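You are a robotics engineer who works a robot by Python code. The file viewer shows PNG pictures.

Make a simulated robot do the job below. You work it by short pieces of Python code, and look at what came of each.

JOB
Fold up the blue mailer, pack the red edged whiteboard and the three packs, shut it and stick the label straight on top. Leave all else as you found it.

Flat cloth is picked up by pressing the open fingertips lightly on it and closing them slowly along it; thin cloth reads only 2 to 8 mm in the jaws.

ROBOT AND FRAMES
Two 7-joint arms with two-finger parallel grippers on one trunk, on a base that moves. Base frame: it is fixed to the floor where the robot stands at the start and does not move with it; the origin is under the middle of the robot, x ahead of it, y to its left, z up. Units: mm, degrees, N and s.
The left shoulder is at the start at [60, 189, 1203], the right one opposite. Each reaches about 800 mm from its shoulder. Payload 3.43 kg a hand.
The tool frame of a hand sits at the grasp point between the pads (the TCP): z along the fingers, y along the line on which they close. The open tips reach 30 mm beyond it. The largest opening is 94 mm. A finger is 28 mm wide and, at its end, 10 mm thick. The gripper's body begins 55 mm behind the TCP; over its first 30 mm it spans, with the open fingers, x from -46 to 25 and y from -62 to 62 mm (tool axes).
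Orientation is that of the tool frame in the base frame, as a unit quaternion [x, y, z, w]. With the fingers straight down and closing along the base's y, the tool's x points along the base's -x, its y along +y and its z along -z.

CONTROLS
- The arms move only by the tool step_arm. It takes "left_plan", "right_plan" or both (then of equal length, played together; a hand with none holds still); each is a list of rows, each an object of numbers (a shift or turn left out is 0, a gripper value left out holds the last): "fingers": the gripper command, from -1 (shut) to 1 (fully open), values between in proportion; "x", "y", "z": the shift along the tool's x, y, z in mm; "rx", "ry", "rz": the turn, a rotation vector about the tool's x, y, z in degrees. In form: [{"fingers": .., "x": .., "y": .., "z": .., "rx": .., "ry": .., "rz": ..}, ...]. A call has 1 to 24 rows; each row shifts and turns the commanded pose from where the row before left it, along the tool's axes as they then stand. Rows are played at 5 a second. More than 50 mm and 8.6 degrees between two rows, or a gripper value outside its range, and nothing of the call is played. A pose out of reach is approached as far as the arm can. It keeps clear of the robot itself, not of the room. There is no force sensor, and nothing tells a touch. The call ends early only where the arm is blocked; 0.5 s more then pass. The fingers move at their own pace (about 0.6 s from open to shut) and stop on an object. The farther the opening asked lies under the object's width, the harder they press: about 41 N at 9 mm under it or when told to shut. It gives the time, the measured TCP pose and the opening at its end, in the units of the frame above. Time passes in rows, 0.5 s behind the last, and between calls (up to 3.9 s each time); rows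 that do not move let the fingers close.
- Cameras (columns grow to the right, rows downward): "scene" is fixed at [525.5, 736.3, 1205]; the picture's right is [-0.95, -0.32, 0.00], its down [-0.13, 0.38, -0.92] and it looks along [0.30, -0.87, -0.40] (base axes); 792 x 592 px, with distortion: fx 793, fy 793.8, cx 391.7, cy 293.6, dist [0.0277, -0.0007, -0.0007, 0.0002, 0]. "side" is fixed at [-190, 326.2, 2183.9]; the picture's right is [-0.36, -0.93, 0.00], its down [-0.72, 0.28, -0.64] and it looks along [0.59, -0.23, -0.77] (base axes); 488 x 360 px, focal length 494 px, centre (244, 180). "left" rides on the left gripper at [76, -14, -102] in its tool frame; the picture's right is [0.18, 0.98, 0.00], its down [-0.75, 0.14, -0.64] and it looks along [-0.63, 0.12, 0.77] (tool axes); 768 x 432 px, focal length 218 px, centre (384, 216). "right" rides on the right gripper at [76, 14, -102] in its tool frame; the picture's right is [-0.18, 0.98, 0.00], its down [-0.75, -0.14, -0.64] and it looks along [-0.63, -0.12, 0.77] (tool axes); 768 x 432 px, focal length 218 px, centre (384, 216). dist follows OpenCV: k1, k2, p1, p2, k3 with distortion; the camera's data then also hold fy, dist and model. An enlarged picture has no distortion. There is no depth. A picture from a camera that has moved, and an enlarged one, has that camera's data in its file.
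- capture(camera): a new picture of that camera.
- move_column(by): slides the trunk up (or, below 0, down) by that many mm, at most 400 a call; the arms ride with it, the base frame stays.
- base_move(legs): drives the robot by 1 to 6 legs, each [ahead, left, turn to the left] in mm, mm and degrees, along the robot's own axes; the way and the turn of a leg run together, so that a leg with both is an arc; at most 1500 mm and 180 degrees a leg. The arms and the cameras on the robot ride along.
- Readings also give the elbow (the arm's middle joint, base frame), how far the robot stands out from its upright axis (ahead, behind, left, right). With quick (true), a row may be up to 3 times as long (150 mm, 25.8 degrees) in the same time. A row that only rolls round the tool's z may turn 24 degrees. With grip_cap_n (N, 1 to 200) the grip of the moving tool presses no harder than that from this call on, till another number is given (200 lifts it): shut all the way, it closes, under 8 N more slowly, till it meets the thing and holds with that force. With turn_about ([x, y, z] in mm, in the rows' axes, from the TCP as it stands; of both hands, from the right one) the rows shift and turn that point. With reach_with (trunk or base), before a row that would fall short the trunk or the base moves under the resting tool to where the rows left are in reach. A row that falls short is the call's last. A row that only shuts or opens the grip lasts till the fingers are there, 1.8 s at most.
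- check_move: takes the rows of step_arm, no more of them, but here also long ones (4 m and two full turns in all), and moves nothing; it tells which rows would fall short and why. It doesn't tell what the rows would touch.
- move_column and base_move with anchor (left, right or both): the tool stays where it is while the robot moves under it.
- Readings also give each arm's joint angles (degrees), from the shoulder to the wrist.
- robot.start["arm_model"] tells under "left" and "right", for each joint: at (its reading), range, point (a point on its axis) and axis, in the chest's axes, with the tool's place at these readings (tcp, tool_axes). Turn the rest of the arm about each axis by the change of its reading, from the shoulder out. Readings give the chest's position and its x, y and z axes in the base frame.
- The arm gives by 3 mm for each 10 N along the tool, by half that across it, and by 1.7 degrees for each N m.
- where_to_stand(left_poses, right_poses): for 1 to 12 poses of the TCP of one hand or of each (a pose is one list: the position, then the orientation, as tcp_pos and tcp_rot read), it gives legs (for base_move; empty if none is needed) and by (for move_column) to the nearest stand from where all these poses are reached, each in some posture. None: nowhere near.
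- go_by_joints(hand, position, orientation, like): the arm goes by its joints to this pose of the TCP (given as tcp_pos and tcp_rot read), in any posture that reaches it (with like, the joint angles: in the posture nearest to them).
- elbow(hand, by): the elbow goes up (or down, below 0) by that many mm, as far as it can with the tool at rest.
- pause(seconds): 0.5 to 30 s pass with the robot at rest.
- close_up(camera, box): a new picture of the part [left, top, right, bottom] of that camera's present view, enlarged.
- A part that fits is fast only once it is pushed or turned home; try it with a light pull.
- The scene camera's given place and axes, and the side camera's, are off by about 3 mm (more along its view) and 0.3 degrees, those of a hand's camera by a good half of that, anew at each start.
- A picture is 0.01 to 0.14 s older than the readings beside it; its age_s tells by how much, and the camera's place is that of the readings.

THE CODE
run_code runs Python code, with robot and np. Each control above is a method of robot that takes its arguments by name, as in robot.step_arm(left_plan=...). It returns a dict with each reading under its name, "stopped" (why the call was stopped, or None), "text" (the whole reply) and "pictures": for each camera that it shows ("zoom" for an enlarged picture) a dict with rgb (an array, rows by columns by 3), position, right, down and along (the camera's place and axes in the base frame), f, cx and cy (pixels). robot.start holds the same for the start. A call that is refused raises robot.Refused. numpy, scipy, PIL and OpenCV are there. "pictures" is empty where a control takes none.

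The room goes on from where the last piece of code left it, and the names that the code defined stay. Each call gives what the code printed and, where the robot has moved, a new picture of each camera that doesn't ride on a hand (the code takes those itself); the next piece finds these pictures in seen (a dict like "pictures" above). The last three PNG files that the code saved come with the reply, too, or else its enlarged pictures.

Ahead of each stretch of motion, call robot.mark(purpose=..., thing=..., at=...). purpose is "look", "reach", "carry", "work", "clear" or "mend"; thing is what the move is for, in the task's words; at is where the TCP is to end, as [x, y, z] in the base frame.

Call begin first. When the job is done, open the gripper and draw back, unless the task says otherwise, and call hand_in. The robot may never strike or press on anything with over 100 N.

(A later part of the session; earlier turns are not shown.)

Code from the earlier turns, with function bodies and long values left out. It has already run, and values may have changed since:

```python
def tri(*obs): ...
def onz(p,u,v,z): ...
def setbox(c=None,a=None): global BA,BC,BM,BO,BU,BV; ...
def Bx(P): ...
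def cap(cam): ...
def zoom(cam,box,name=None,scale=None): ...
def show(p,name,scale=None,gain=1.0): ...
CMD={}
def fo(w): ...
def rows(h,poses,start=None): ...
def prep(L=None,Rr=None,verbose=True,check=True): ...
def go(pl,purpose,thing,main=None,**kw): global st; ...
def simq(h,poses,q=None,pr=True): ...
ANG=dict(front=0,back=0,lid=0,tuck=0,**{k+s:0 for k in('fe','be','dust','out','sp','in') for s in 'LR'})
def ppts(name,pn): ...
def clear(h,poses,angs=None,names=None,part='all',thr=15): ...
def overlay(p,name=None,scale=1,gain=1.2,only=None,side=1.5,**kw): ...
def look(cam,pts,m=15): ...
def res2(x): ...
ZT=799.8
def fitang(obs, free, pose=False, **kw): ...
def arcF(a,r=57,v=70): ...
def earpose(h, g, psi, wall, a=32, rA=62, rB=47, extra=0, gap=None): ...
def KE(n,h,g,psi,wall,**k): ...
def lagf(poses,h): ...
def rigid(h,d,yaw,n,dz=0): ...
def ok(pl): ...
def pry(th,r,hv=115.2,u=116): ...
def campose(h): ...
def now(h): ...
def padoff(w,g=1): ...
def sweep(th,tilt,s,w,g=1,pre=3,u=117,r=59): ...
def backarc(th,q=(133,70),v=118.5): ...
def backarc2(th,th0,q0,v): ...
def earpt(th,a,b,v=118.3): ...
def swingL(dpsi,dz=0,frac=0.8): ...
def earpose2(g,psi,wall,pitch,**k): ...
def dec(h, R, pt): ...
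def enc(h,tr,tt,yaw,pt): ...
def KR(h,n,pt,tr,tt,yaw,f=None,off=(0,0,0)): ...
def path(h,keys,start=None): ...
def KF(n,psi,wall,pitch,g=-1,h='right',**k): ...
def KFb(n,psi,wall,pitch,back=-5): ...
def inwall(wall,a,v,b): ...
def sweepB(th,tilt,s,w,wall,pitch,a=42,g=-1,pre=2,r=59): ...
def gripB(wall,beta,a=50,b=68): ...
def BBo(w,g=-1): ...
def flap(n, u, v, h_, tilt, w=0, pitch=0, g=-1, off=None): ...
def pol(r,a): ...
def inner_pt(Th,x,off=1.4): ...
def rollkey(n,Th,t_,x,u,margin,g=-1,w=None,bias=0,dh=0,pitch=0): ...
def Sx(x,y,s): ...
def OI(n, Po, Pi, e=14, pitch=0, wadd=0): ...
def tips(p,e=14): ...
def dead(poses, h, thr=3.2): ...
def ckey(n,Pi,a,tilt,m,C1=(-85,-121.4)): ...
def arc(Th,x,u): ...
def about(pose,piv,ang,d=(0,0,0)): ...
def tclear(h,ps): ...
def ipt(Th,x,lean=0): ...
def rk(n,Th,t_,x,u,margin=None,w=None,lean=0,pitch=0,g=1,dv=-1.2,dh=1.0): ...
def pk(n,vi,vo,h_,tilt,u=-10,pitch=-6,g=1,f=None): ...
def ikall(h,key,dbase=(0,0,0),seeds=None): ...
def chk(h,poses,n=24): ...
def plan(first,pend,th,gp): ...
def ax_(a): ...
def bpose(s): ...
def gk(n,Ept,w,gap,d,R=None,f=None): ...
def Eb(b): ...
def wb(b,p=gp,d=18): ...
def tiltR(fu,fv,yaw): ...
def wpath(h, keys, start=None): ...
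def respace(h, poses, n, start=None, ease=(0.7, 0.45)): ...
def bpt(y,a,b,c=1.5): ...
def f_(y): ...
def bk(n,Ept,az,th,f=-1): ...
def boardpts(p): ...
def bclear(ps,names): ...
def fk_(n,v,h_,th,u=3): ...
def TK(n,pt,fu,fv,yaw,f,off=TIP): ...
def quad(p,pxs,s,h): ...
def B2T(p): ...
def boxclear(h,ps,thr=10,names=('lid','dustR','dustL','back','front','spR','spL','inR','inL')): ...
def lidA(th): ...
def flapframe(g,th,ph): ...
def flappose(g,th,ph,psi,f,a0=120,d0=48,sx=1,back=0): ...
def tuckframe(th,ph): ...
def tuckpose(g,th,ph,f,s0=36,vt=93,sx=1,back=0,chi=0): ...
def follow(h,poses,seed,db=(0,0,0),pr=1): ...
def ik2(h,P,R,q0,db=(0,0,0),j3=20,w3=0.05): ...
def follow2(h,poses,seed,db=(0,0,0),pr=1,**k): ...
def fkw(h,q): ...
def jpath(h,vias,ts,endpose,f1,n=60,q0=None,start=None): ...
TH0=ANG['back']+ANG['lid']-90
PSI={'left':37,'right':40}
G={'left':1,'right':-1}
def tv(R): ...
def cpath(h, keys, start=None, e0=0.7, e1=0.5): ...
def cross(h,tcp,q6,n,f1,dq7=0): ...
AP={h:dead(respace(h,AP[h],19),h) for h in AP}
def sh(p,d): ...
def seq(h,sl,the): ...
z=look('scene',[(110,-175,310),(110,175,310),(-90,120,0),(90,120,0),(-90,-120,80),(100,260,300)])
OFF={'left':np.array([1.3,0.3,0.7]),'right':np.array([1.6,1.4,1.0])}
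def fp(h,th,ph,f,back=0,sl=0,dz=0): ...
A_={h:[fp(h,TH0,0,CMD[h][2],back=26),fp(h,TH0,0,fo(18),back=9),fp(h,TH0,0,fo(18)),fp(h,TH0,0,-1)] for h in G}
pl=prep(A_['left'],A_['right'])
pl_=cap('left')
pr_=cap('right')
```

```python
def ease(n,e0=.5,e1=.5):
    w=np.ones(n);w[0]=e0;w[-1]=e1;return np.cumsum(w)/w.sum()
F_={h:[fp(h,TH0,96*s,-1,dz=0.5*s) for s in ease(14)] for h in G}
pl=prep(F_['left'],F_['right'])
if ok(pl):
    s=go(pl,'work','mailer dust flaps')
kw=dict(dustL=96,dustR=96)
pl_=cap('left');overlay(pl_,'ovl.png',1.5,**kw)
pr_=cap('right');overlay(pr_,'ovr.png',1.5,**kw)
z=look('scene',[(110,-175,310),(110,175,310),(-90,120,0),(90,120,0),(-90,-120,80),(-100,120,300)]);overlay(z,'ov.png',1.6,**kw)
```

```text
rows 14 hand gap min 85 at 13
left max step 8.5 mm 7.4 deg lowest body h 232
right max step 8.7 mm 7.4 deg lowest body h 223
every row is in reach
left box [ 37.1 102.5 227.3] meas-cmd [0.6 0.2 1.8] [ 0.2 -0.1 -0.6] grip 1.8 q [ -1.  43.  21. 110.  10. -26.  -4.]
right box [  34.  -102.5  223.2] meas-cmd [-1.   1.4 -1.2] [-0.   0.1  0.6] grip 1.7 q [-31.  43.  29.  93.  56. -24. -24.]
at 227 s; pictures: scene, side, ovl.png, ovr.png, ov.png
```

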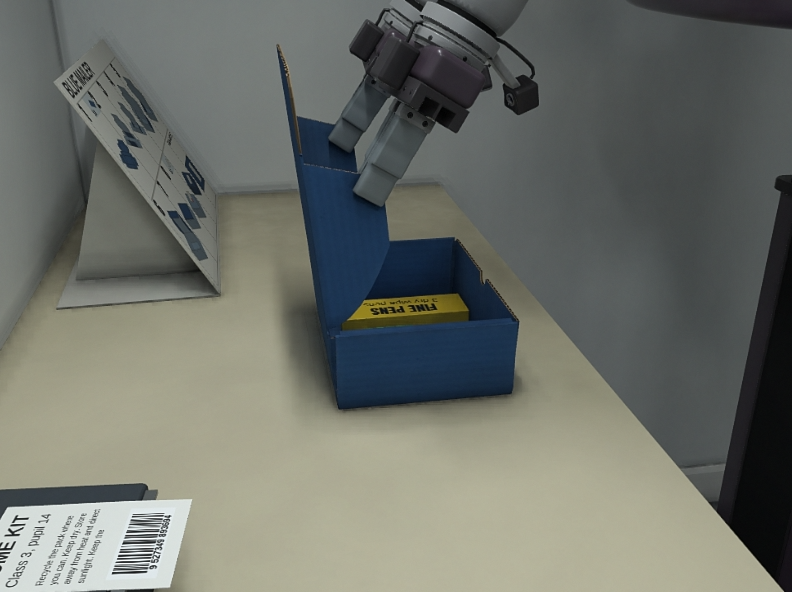

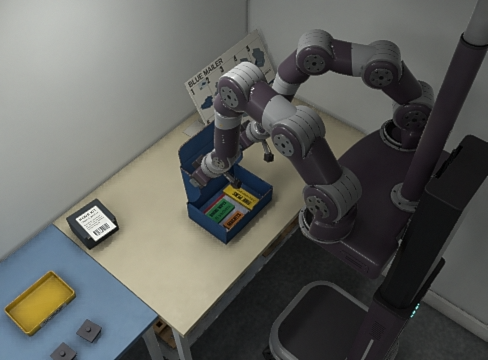

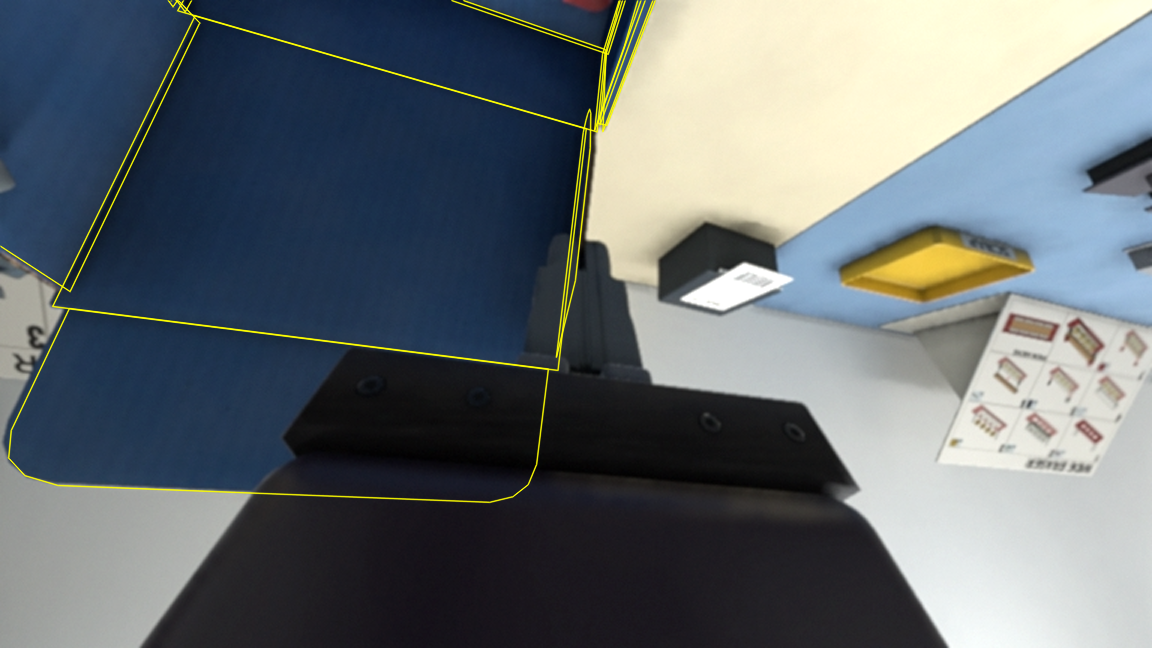

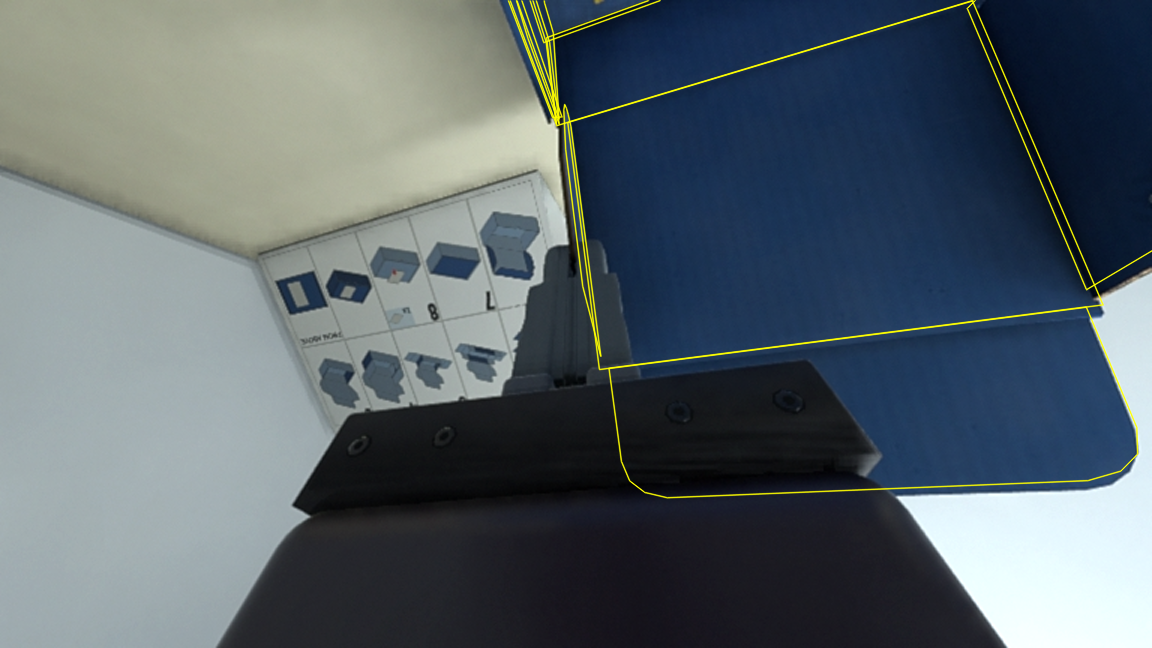

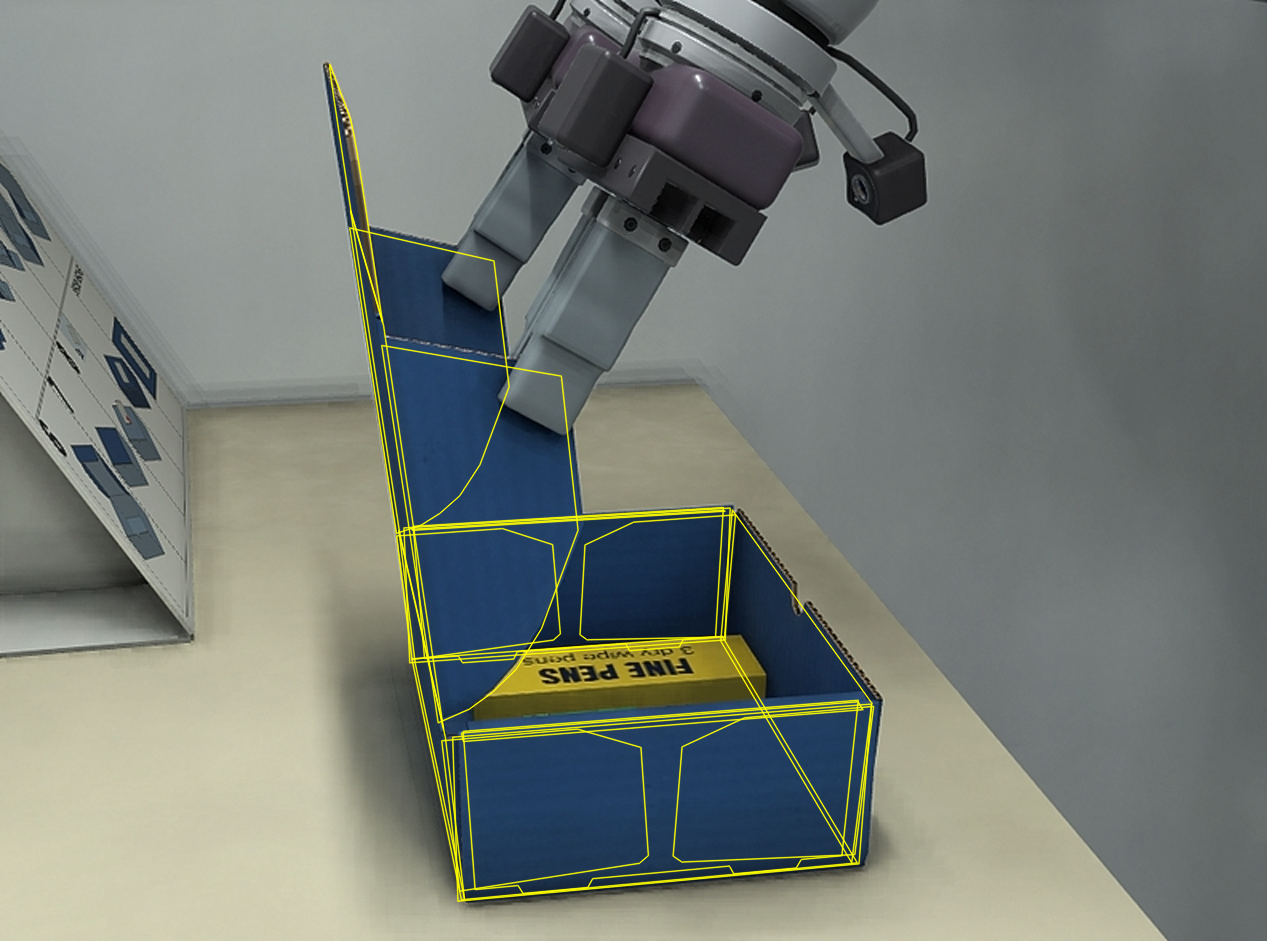

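```python
z=look('side',[(-90,-125,0),(90,125,0),(-90,125,80),(90,-125,80),(-90,-125,80),(-90,125,0)],6);show(z,'z.png',2.2,1.4)
z2=look('scene',[(-95,-125,80),(95,-125,80),(-95,125,0),(95,125,0)],8);show(z2,'z2.png',1.5,1.5)
show(cap('right'),'r.png',1.5,1.6)
```

```text
at 227 s; pictures: z.png, z2.png, r.png
```

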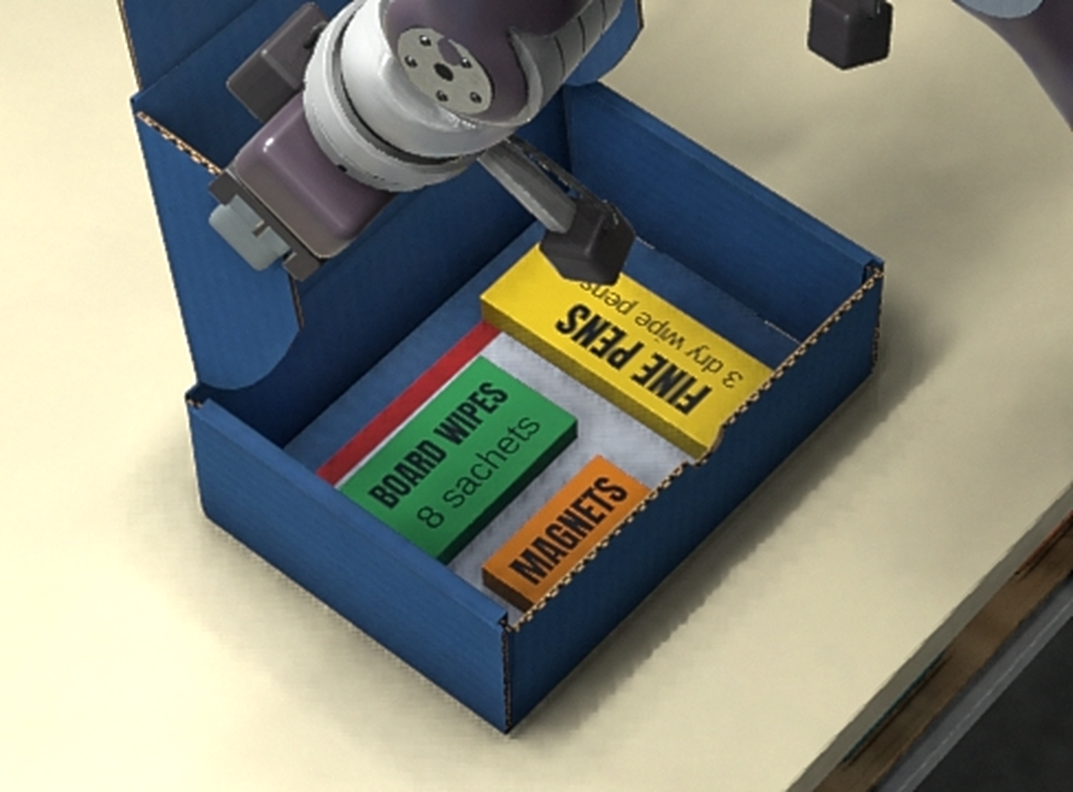

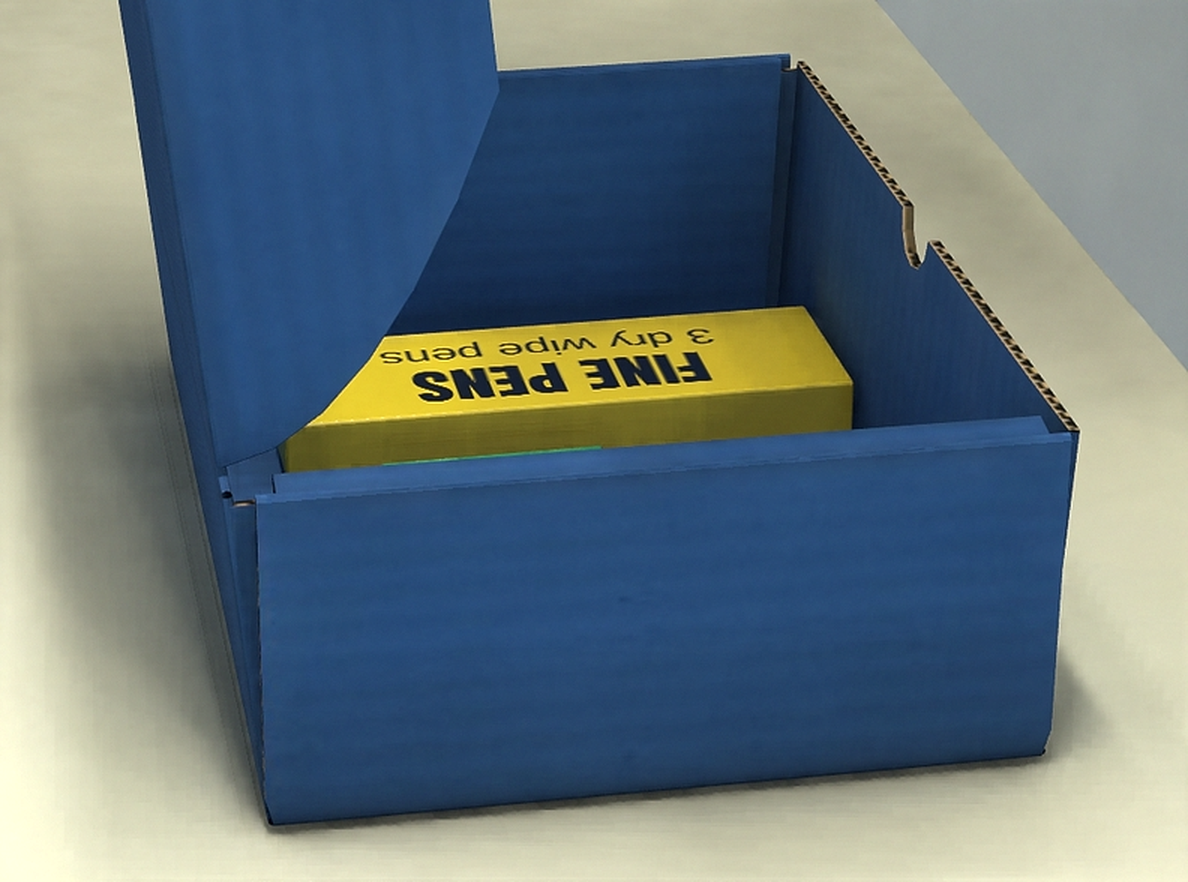

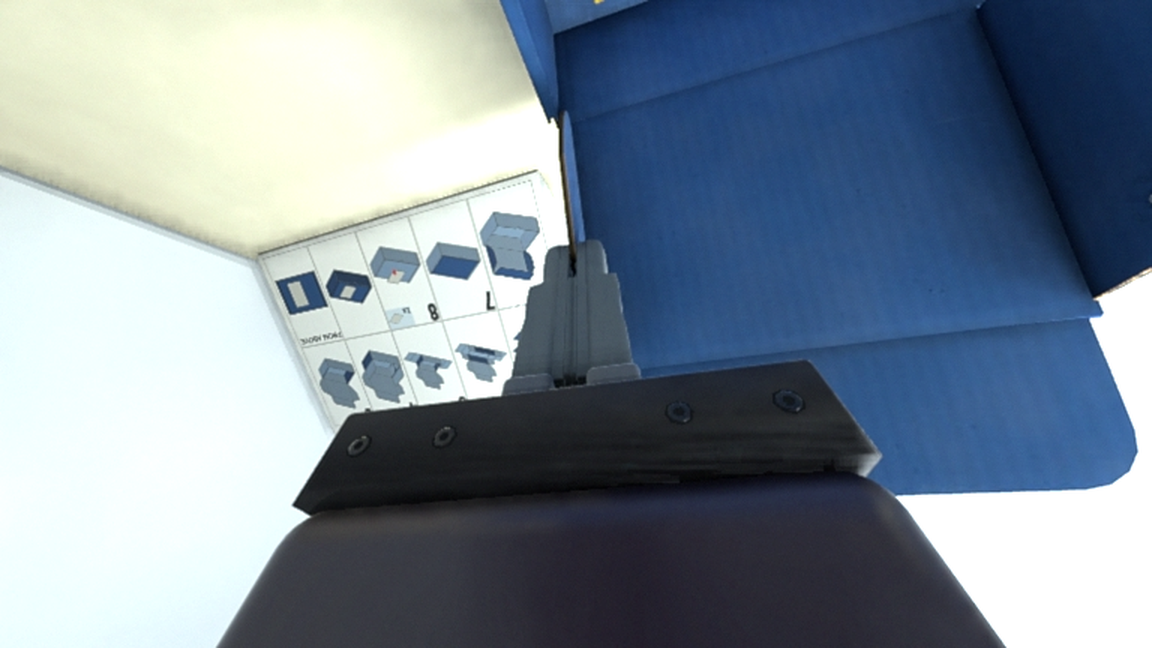

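```python
S1=lambda x,y:Sx(x,y,2.2);S2=lambda x,y:Sx(x,y,1.5)
def tp(a,b):
    X,e=tri((z,*S1(*a)),(z2,*S2(*b)));return Bx(X).round(1),e
print('front wall top L',tp((513,630),(1077,432)))
print('front wall top R',tp((880,268),(801,62)))
print('outer L bottom front',tp((506,733),(1044,754)),'bottom back',tp((204,510),(271,824)))
print('outer L top back',tp((187,400),(256,497)))
print('yellow near-back top',tp((481,296),(287,427)))
for nm,pxs,h in (('yellow side',[(481,296),(705,446),(541,243)],20),('green',[(480,356),(578,421),(442,545)],18),('magnets',[(597,457),(484,566)],22),('board',[(484,322),(318,470)],6)):
    print(nm,[Bx(onz(z,*S1(*q),ZT+h)).round(1).tolist() for q in pxs])
print('yellow scene',[Bx(onz(z2,*S2(*q),ZT+hh)).round(1).tolist() for hh in (20,23) for q in [(805,307),(853,381),(287,427)]])
overlay(z,'ov.png',2.2,dustL=96,dustR=96);overlay(z2,'ov2.png',1.5,dustL=96,dustR=96)
```

```text
front wall top L (array([-89.4, 119.4,  78.7]), [0.5, 0.5])
front wall top R (array([ -89.2, -116. ,   77.4]), [1.0, 1.0])
outer L bottom front (array([-85.7, 122.5,   3.4]), [0.7, 0.7]) bottom back (array([ 83. , 121.7,   4.3]), [1.8, 1.8])
outer L top back (array([ 83.8, 121.3,  80.6]), [1.7, 1.7])
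yellow near-back top (array([ 60.6, -30.5,  21.4]), [0.6, 0.6])
yellow side [[61.9, -31.7, 20.0], [-64.0, -31.3, 20.0], [61.2, -70.9, 20.0]]
green [[41.7, -7.7, 18.0], [-13.2, -8.1, 18.0], [-11.1, 76.6, 18.0]]
magnets [[-33.5, 3.3, 22.0], [-33.4, 75.4, 22.0]]
board [[59.1, -29.6, 6.0], [60.9, 75.3, 6.0]]
yellow scene [[-84.3, -81.7, 20.0], [-84.9, -34.3, 20.0], [60.0, -32.5, 20.0], [-82.6, -75.1, 23.0], [-83.1, -28.1, 23.0], [60.6, -26.3, 23.0]]
at 227 s; pictures: ov.png, ov2.png
```

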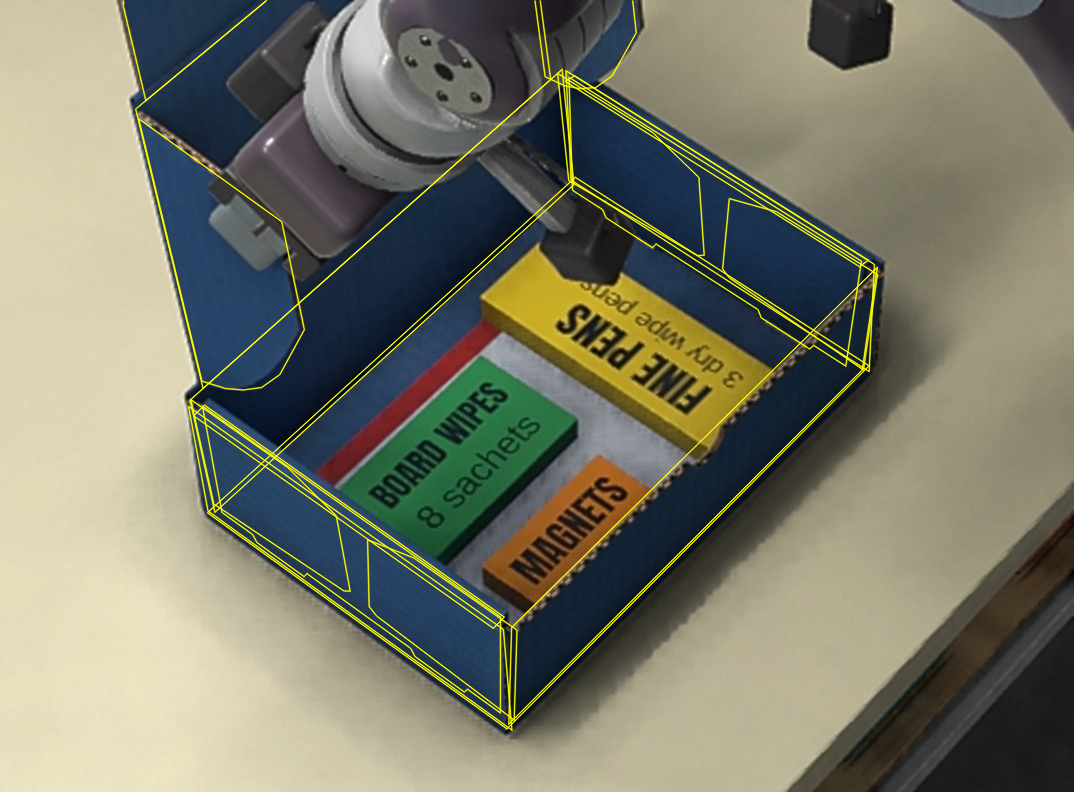

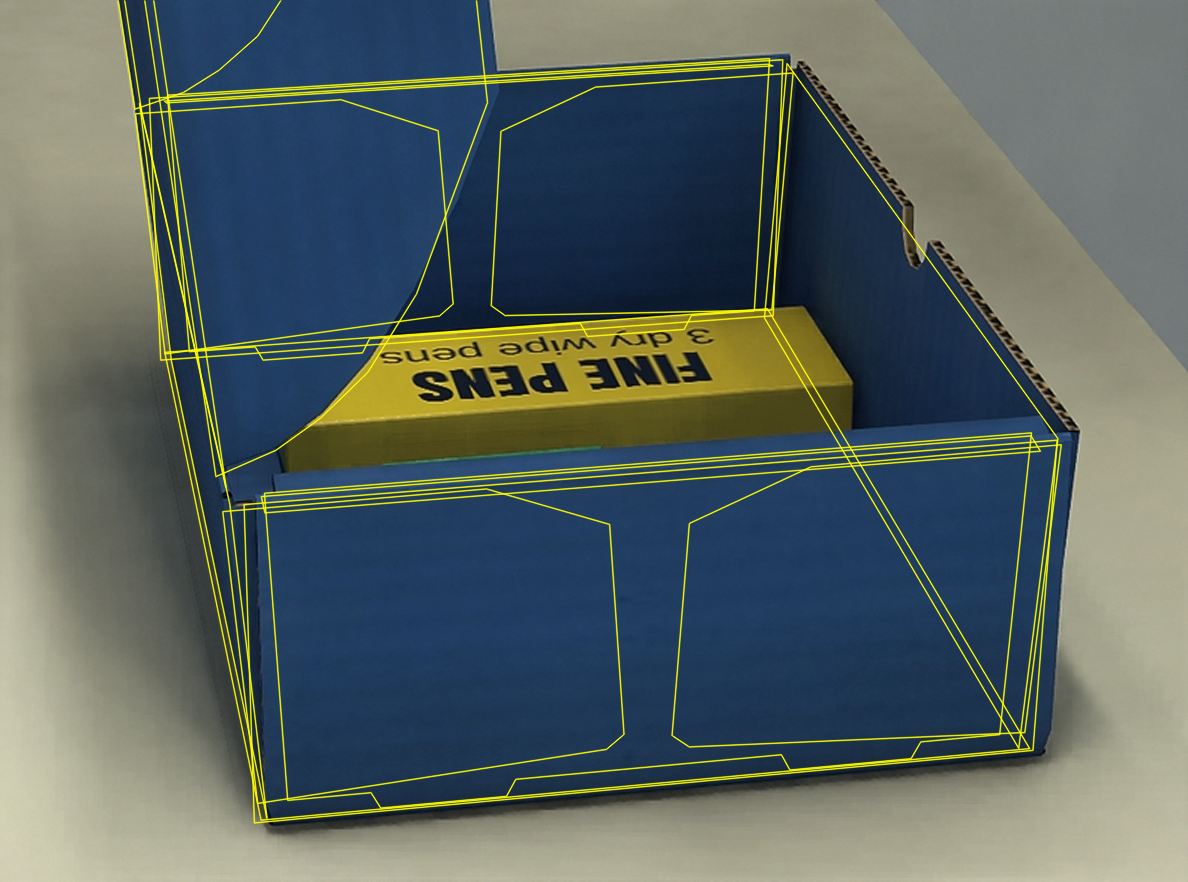

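```python
zr=zoom('right',[310,0,420,130]);show(zr,'zr.png',1.6,1.8)
zl=zoom('left',[345,0,455,130]);show(zl,'zl.png',1.6,2.0)
zs=look('side',[(60,-125,70),(95,-100,70),(60,-100,110),(95,-125,110)],4);show(zs,'zs.png',1.5,1.6)
```

```text
at 227 s; pictures: zr.png, zl.png, zs.png
```

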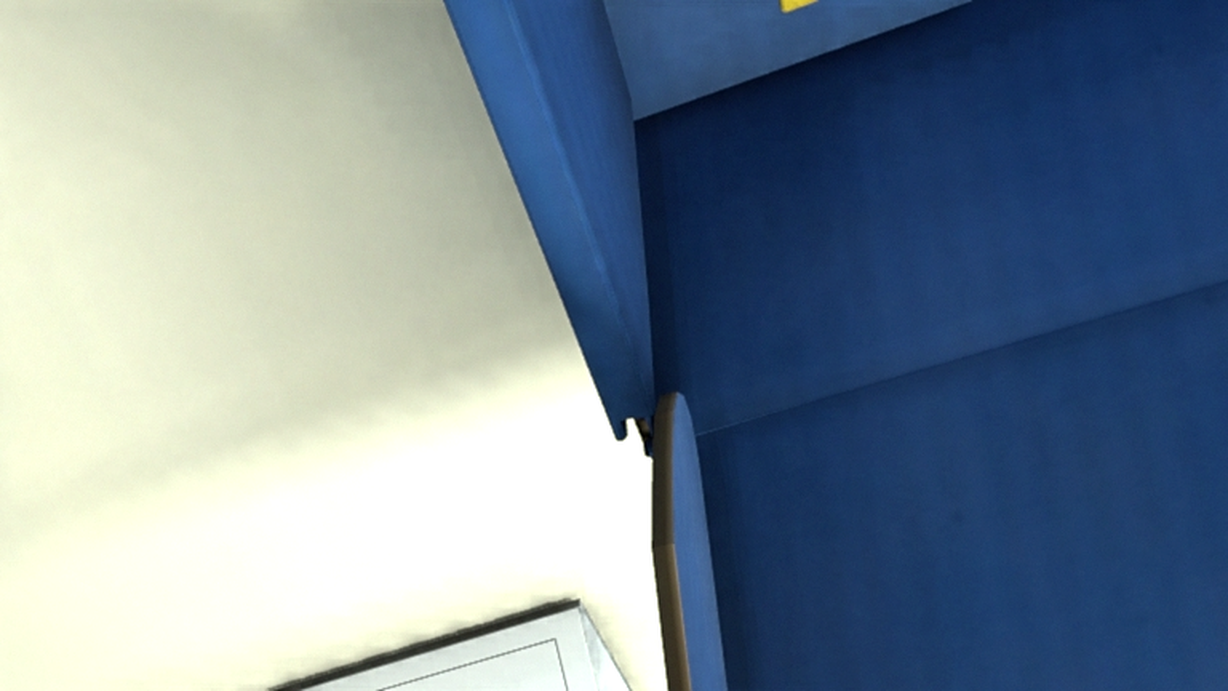

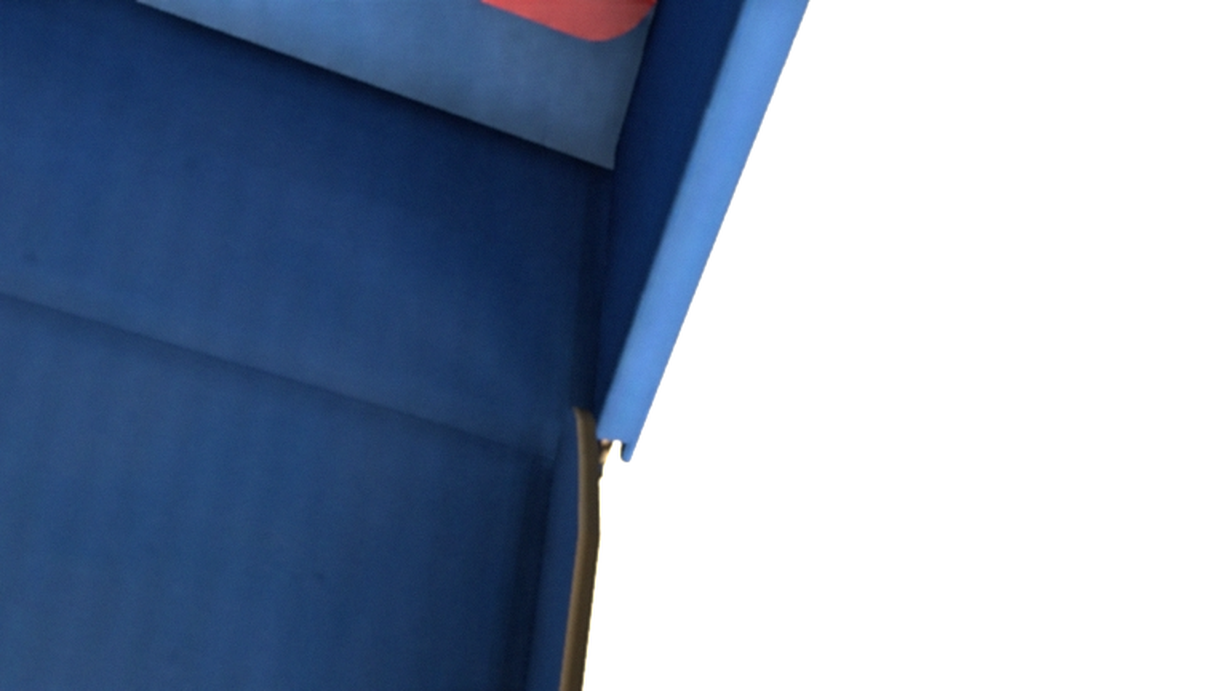

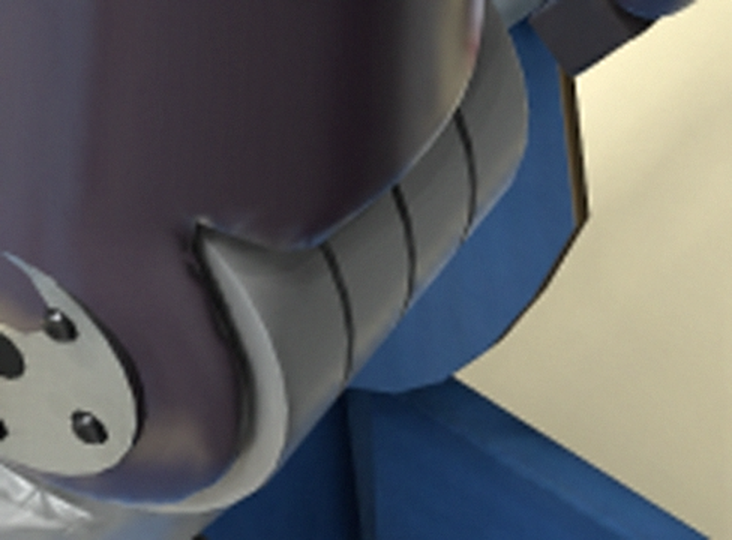

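```python
TH1=34
DZ={'left':-1.0,'right':0.8}
P_={h:[fp(h,TH0+(TH1-TH0)*s,96,-1,dz=0.5+(DZ[h]-0.5)*min(1,2*s)) for s in ease(8)] for h in G}
pl=prep(P_['left'],P_['right'])
if ok(pl):
    s=go(pl,'work','mailer lid')
ANG.update(dustL=96,dustR=96,lid=lidA(TH1))
pl_=cap('left');overlay(pl_,'ovl.png',1.5)
pr_=cap('right');overlay(pr_,'ovr.png',1.5)
z=look('scene',[(90,-120,250),(-90,120,0),(90,120,0),(-90,-120,80),(-100,120,300)]);overlay(z,'ov.png',1.6)
```

```text
rows 8 hand gap min 84 at 7
left max step 15.9 mm 5.7 deg lowest body h 89
right max step 15.6 mm 5.7 deg lowest body h 83
every row is in reach
left box [-48.5 102.9 159. ] meas-cmd [-1.3  0.6  2.1] [ 0.2 -0.3 -0.8] grip 1.8 q [  -2.   63.   54.   93.    6. -102.    6.]
right box [ -48.5 -104.1  157.8] meas-cmd [-0.6 -0.3  0.9] [-0.8  0.1  0.5] grip 1.7 q [-50.  61.  54.  77.  51. -81.  12.]
at 229 s; pictures: scene, side, ovl.png, ovr.png, ov.png
```

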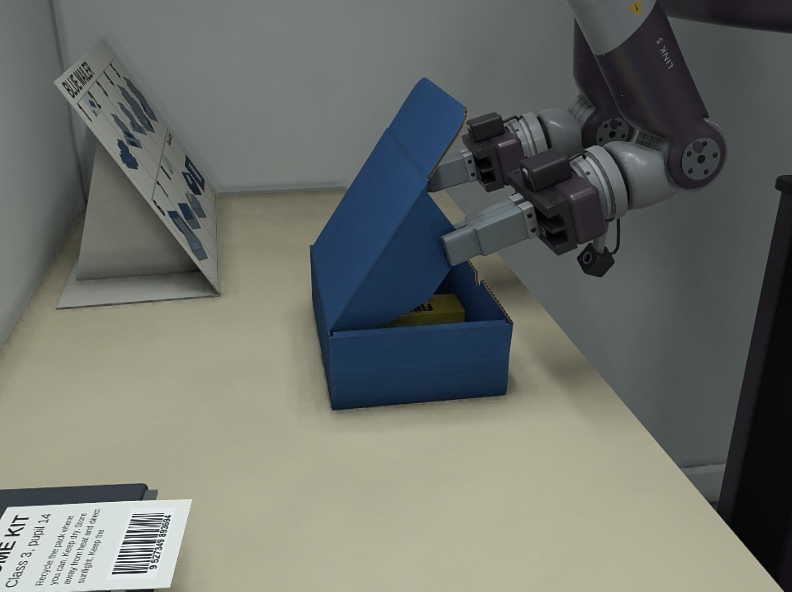

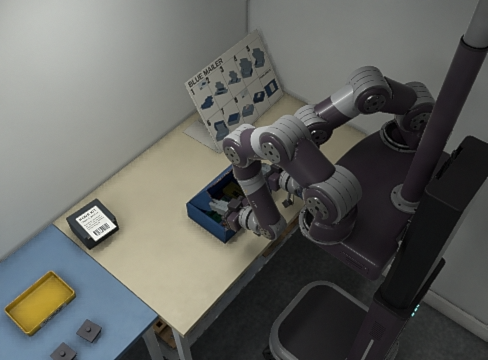

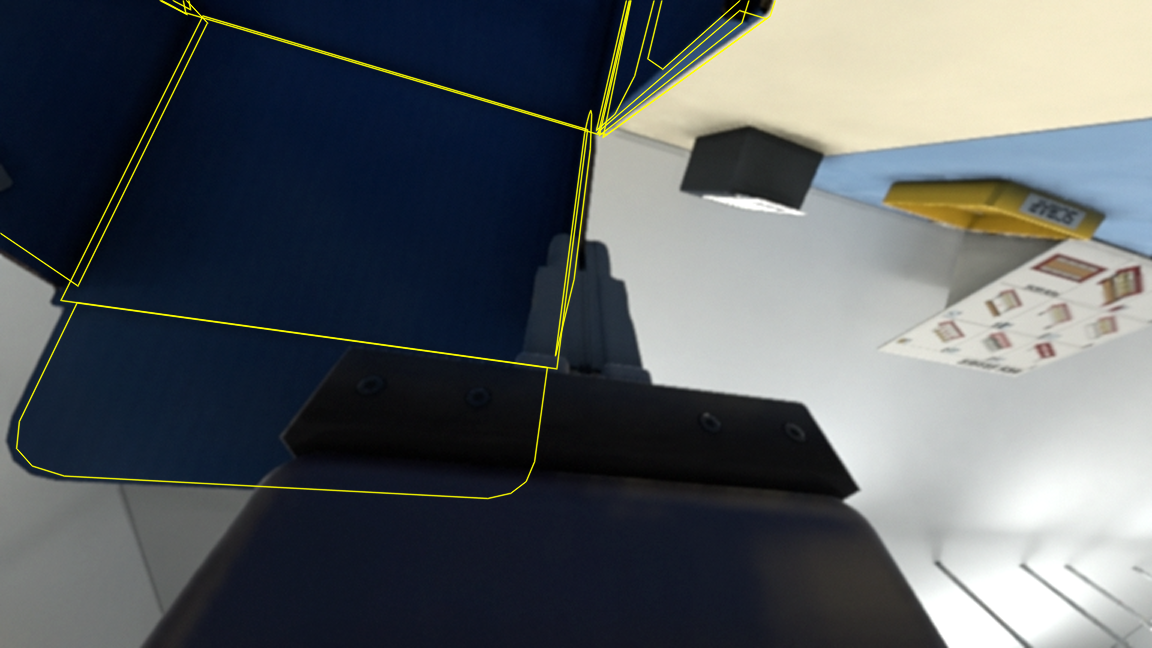

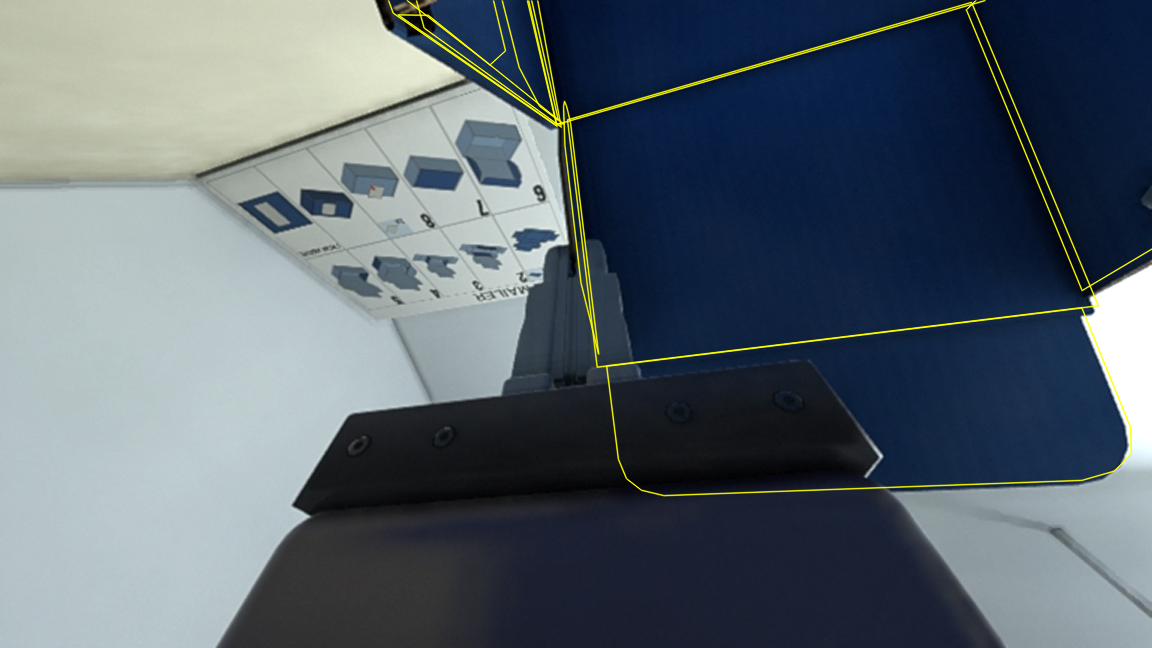

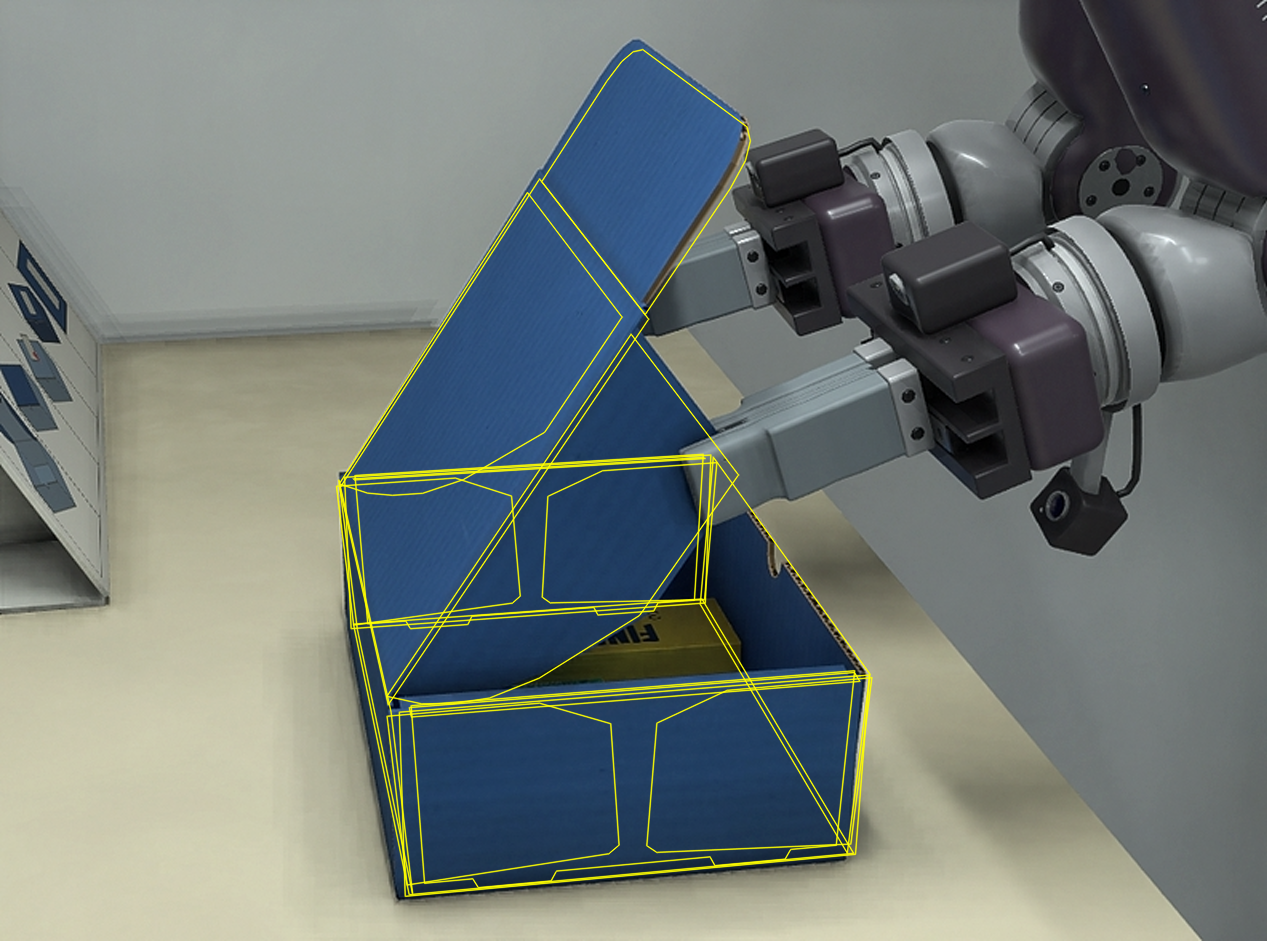

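```python
RL={'left':[fp('left',TH1,ph,-1,dz=DZ['left']-0.5) for ph in (92,88)],'right':[fp('right',TH1,ph,-1,dz=DZ['right']) for ph in (92.5,89.5)]}
o1=fp('right',TH1,89.5,fo(20),dz=DZ['right'])
o2=fp('right',TH1,89.5,fo(20),back=14,dz=DZ['right']+1);o3=fp('right',TH1,89.5,fo(20),back=28,dz=DZ['right']+3)
def tipk(n,pt,fu,fv,yaw,f): k=TK(n,pt,fu,fv,yaw,f);return (n,(k[1],k[2],k[3]))
zz=tiltR(27,0,0)[:,2];C0=np.array([-29.5,-14.5,27.4])
way=cpath('right',[tipk(4,(-56,-66,138),52,0,0,fo(34)),tipk(4,(-56,-24,98),31,0,0,fo(55)),tipk(3,C0-36*zz,27,0,0,fo(55))],o3,e0=.8)
Rr=RL['right']+[o1,o2,o3]+dead([o3]+way,'right')[1:]
pl=prep(RL['left'],Rr)
for p in Rr: print(tips(p,0))
AA=dict(dustL=88,dustR=88)
clear('right',Rr[3:],AA,['lid','tuck','dustL','dustR','front','spR','spL'],thr=16)
print(np.array(simq('right',Rr,pr=False))[::2].round(0))
fin=[TK(1,C0+[d,0,-4],27,0,0,fo(55))[1:] for d in (0,13)]
clear('right',fin,AA,['lid','tuck','dustL','dustR','front','spR','spL'],thr=20)
L_=pl['left']+[pl['left'][-1]]*2
print(robot.check_move(left_plan=rows('left',L_),right_plan=rows('right',Rr+fin))['text'])
```

```text
rows 16 hand gap min 28 at 15
left max step 4.7 mm 4.0 deg lowest body h 88
right max step 15.5 mm 6.2 deg lowest body h 82
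every row is in reach
(array([ -19.4, -108.8,  148.5]), array([ -19.4, -108.8,  148.5]), 0)
(array([ -19.4, -111.3,  148.5]), array([ -19.4, -111.3,  148.5]), 0)
(array([ -19.3, -121.3,  148.5]), array([ -19.5, -101.3,  148.4]), 20.0)
(array([ -32.8, -121.4,  153.4]), array([ -32.9, -101.4,  153.3]), 20.0)
(array([ -46.3, -121.5,  159.2]), array([ -46.4, -101.5,  159.1]), 20.0)
(array([ -48.3, -111.3,  154.6]), array([-48.4, -91.3, 154.5]), 20.0)
(array([ -51. , -102.8,  149.5]), array([-51.1, -76.5, 149.5]), 26.3)
(array([-53.8, -92.5, 144. ]), array([-53.8, -62.6, 144. ]), 30.0)
(array([-56., -83., 138.]), array([-56., -49., 138.]), 34.0)
(array([-57.3, -74. , 130.1]), array([-57.3, -34.4, 130.1]), 39.6)
(array([-57.7, -65.2, 120. ]), array([-57.7, -18.6, 120. ]), 46.6)
(array([-57.3, -57.4, 108.9]), array([-57.3,  -4.9, 108.9]), 52.5)
(array([-56. , -50.3,  98. ]), array([-56. ,   2.3,  98. ]), 52.5)
(array([-52.9, -46. ,  84.7]), array([-52.9,   6.5,  84.7]), 52.5)
(array([-48.8, -42.9,  70. ]), array([-48.8,   9.6,  70. ]), 52.5)
(array([-45.8, -40.8,  59.5]), array([-45.8,  11.8,  59.5]), 52.5)
0 tip [ -33. -111.  153.] {'dustR': 8.2}
1 tip [ -46. -111.  159.] {'dustR': 12.1}
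2 tip [ -48. -101.  155.] {'dustR': 8.7}
3 tip [-51. -90. 150.] {'dustR': 8.9}
4 tip [-54. -78. 144.] {'dustR': 11.6}
11 tip [-49. -17.  70.] {'front': 15.2}
12 tip [-46. -14.  59.] {'front': 13.4}
[[-48.  61.  54.  78.  47. -83.  12.]
 [-46.  61.  55.  79.  43. -85.  10.]
 [-52.  58.  57.  82.  48. -86.  14.]
 [-53.  53.  54.  87.  48. -73.  12.]
 [-53.  49.  50.  89.  48. -57.   8.]
 [-51.  49.  44.  88.  49. -40.   1.]
 [-49.  54.  37.  85.  54. -28.  -7.]
 [-47.  61.  33.  80.  57. -24. -11.]]
0 tip [-30. -15.  23.] {'front': 10.5}
1 tip [-17. -14.  23.] {'front': 14.2}
every row is in reach
at 229 s; pictures: scene, side
```

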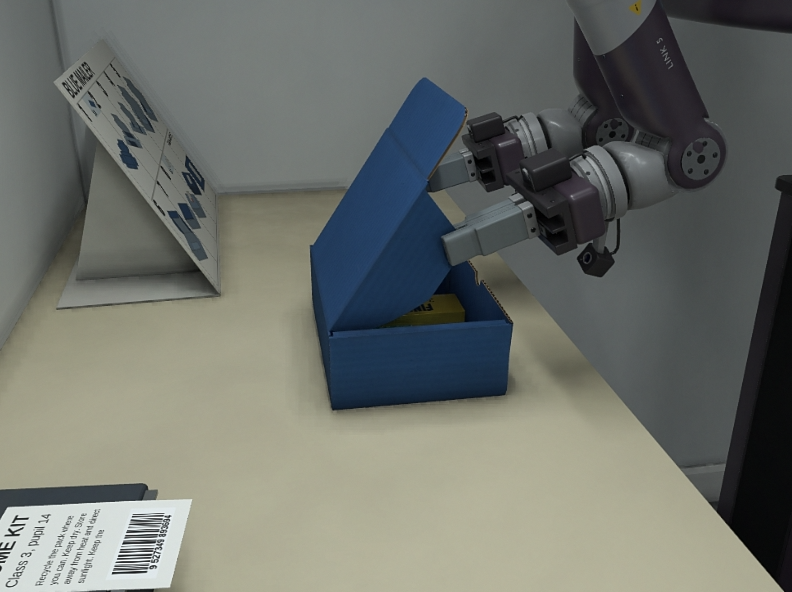

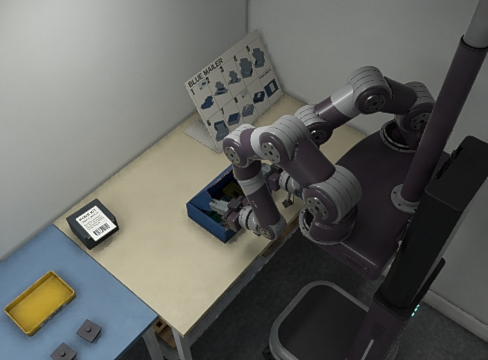

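```python
s=go({h:pl[h][:5] for h in pl},'clear','mailer right dust flap',main='right')
ANG.update(dustL=88,dustR=88)
pr_=cap('right');overlay(pr_,'ovr.png',1.5,gain=1.8)
z=look('scene',[(90,-120,250),(-90,120,0),(90,120,0),(-90,-120,80),(-100,120,300)]);overlay(z,'ov.png',1.6)
```

```text
left box [-48.2 112.3 159.2] meas-cmd [-0.7  0.8  3. ] [-0.1 -0.3  0.1] grip 1.8 q [   7.   64.   54.   93.   -7. -102.   -5.]
right box [ -75.3 -112.9  168.2] meas-cmd [-0.1 -1.3  0.8] [ 0.1 -0.1  0. ] grip 19.9 q [-52.  58.  58.  82.  48. -86.  14.]
at 230 s; pictures: scene, side, ovr.png, ov.png
```

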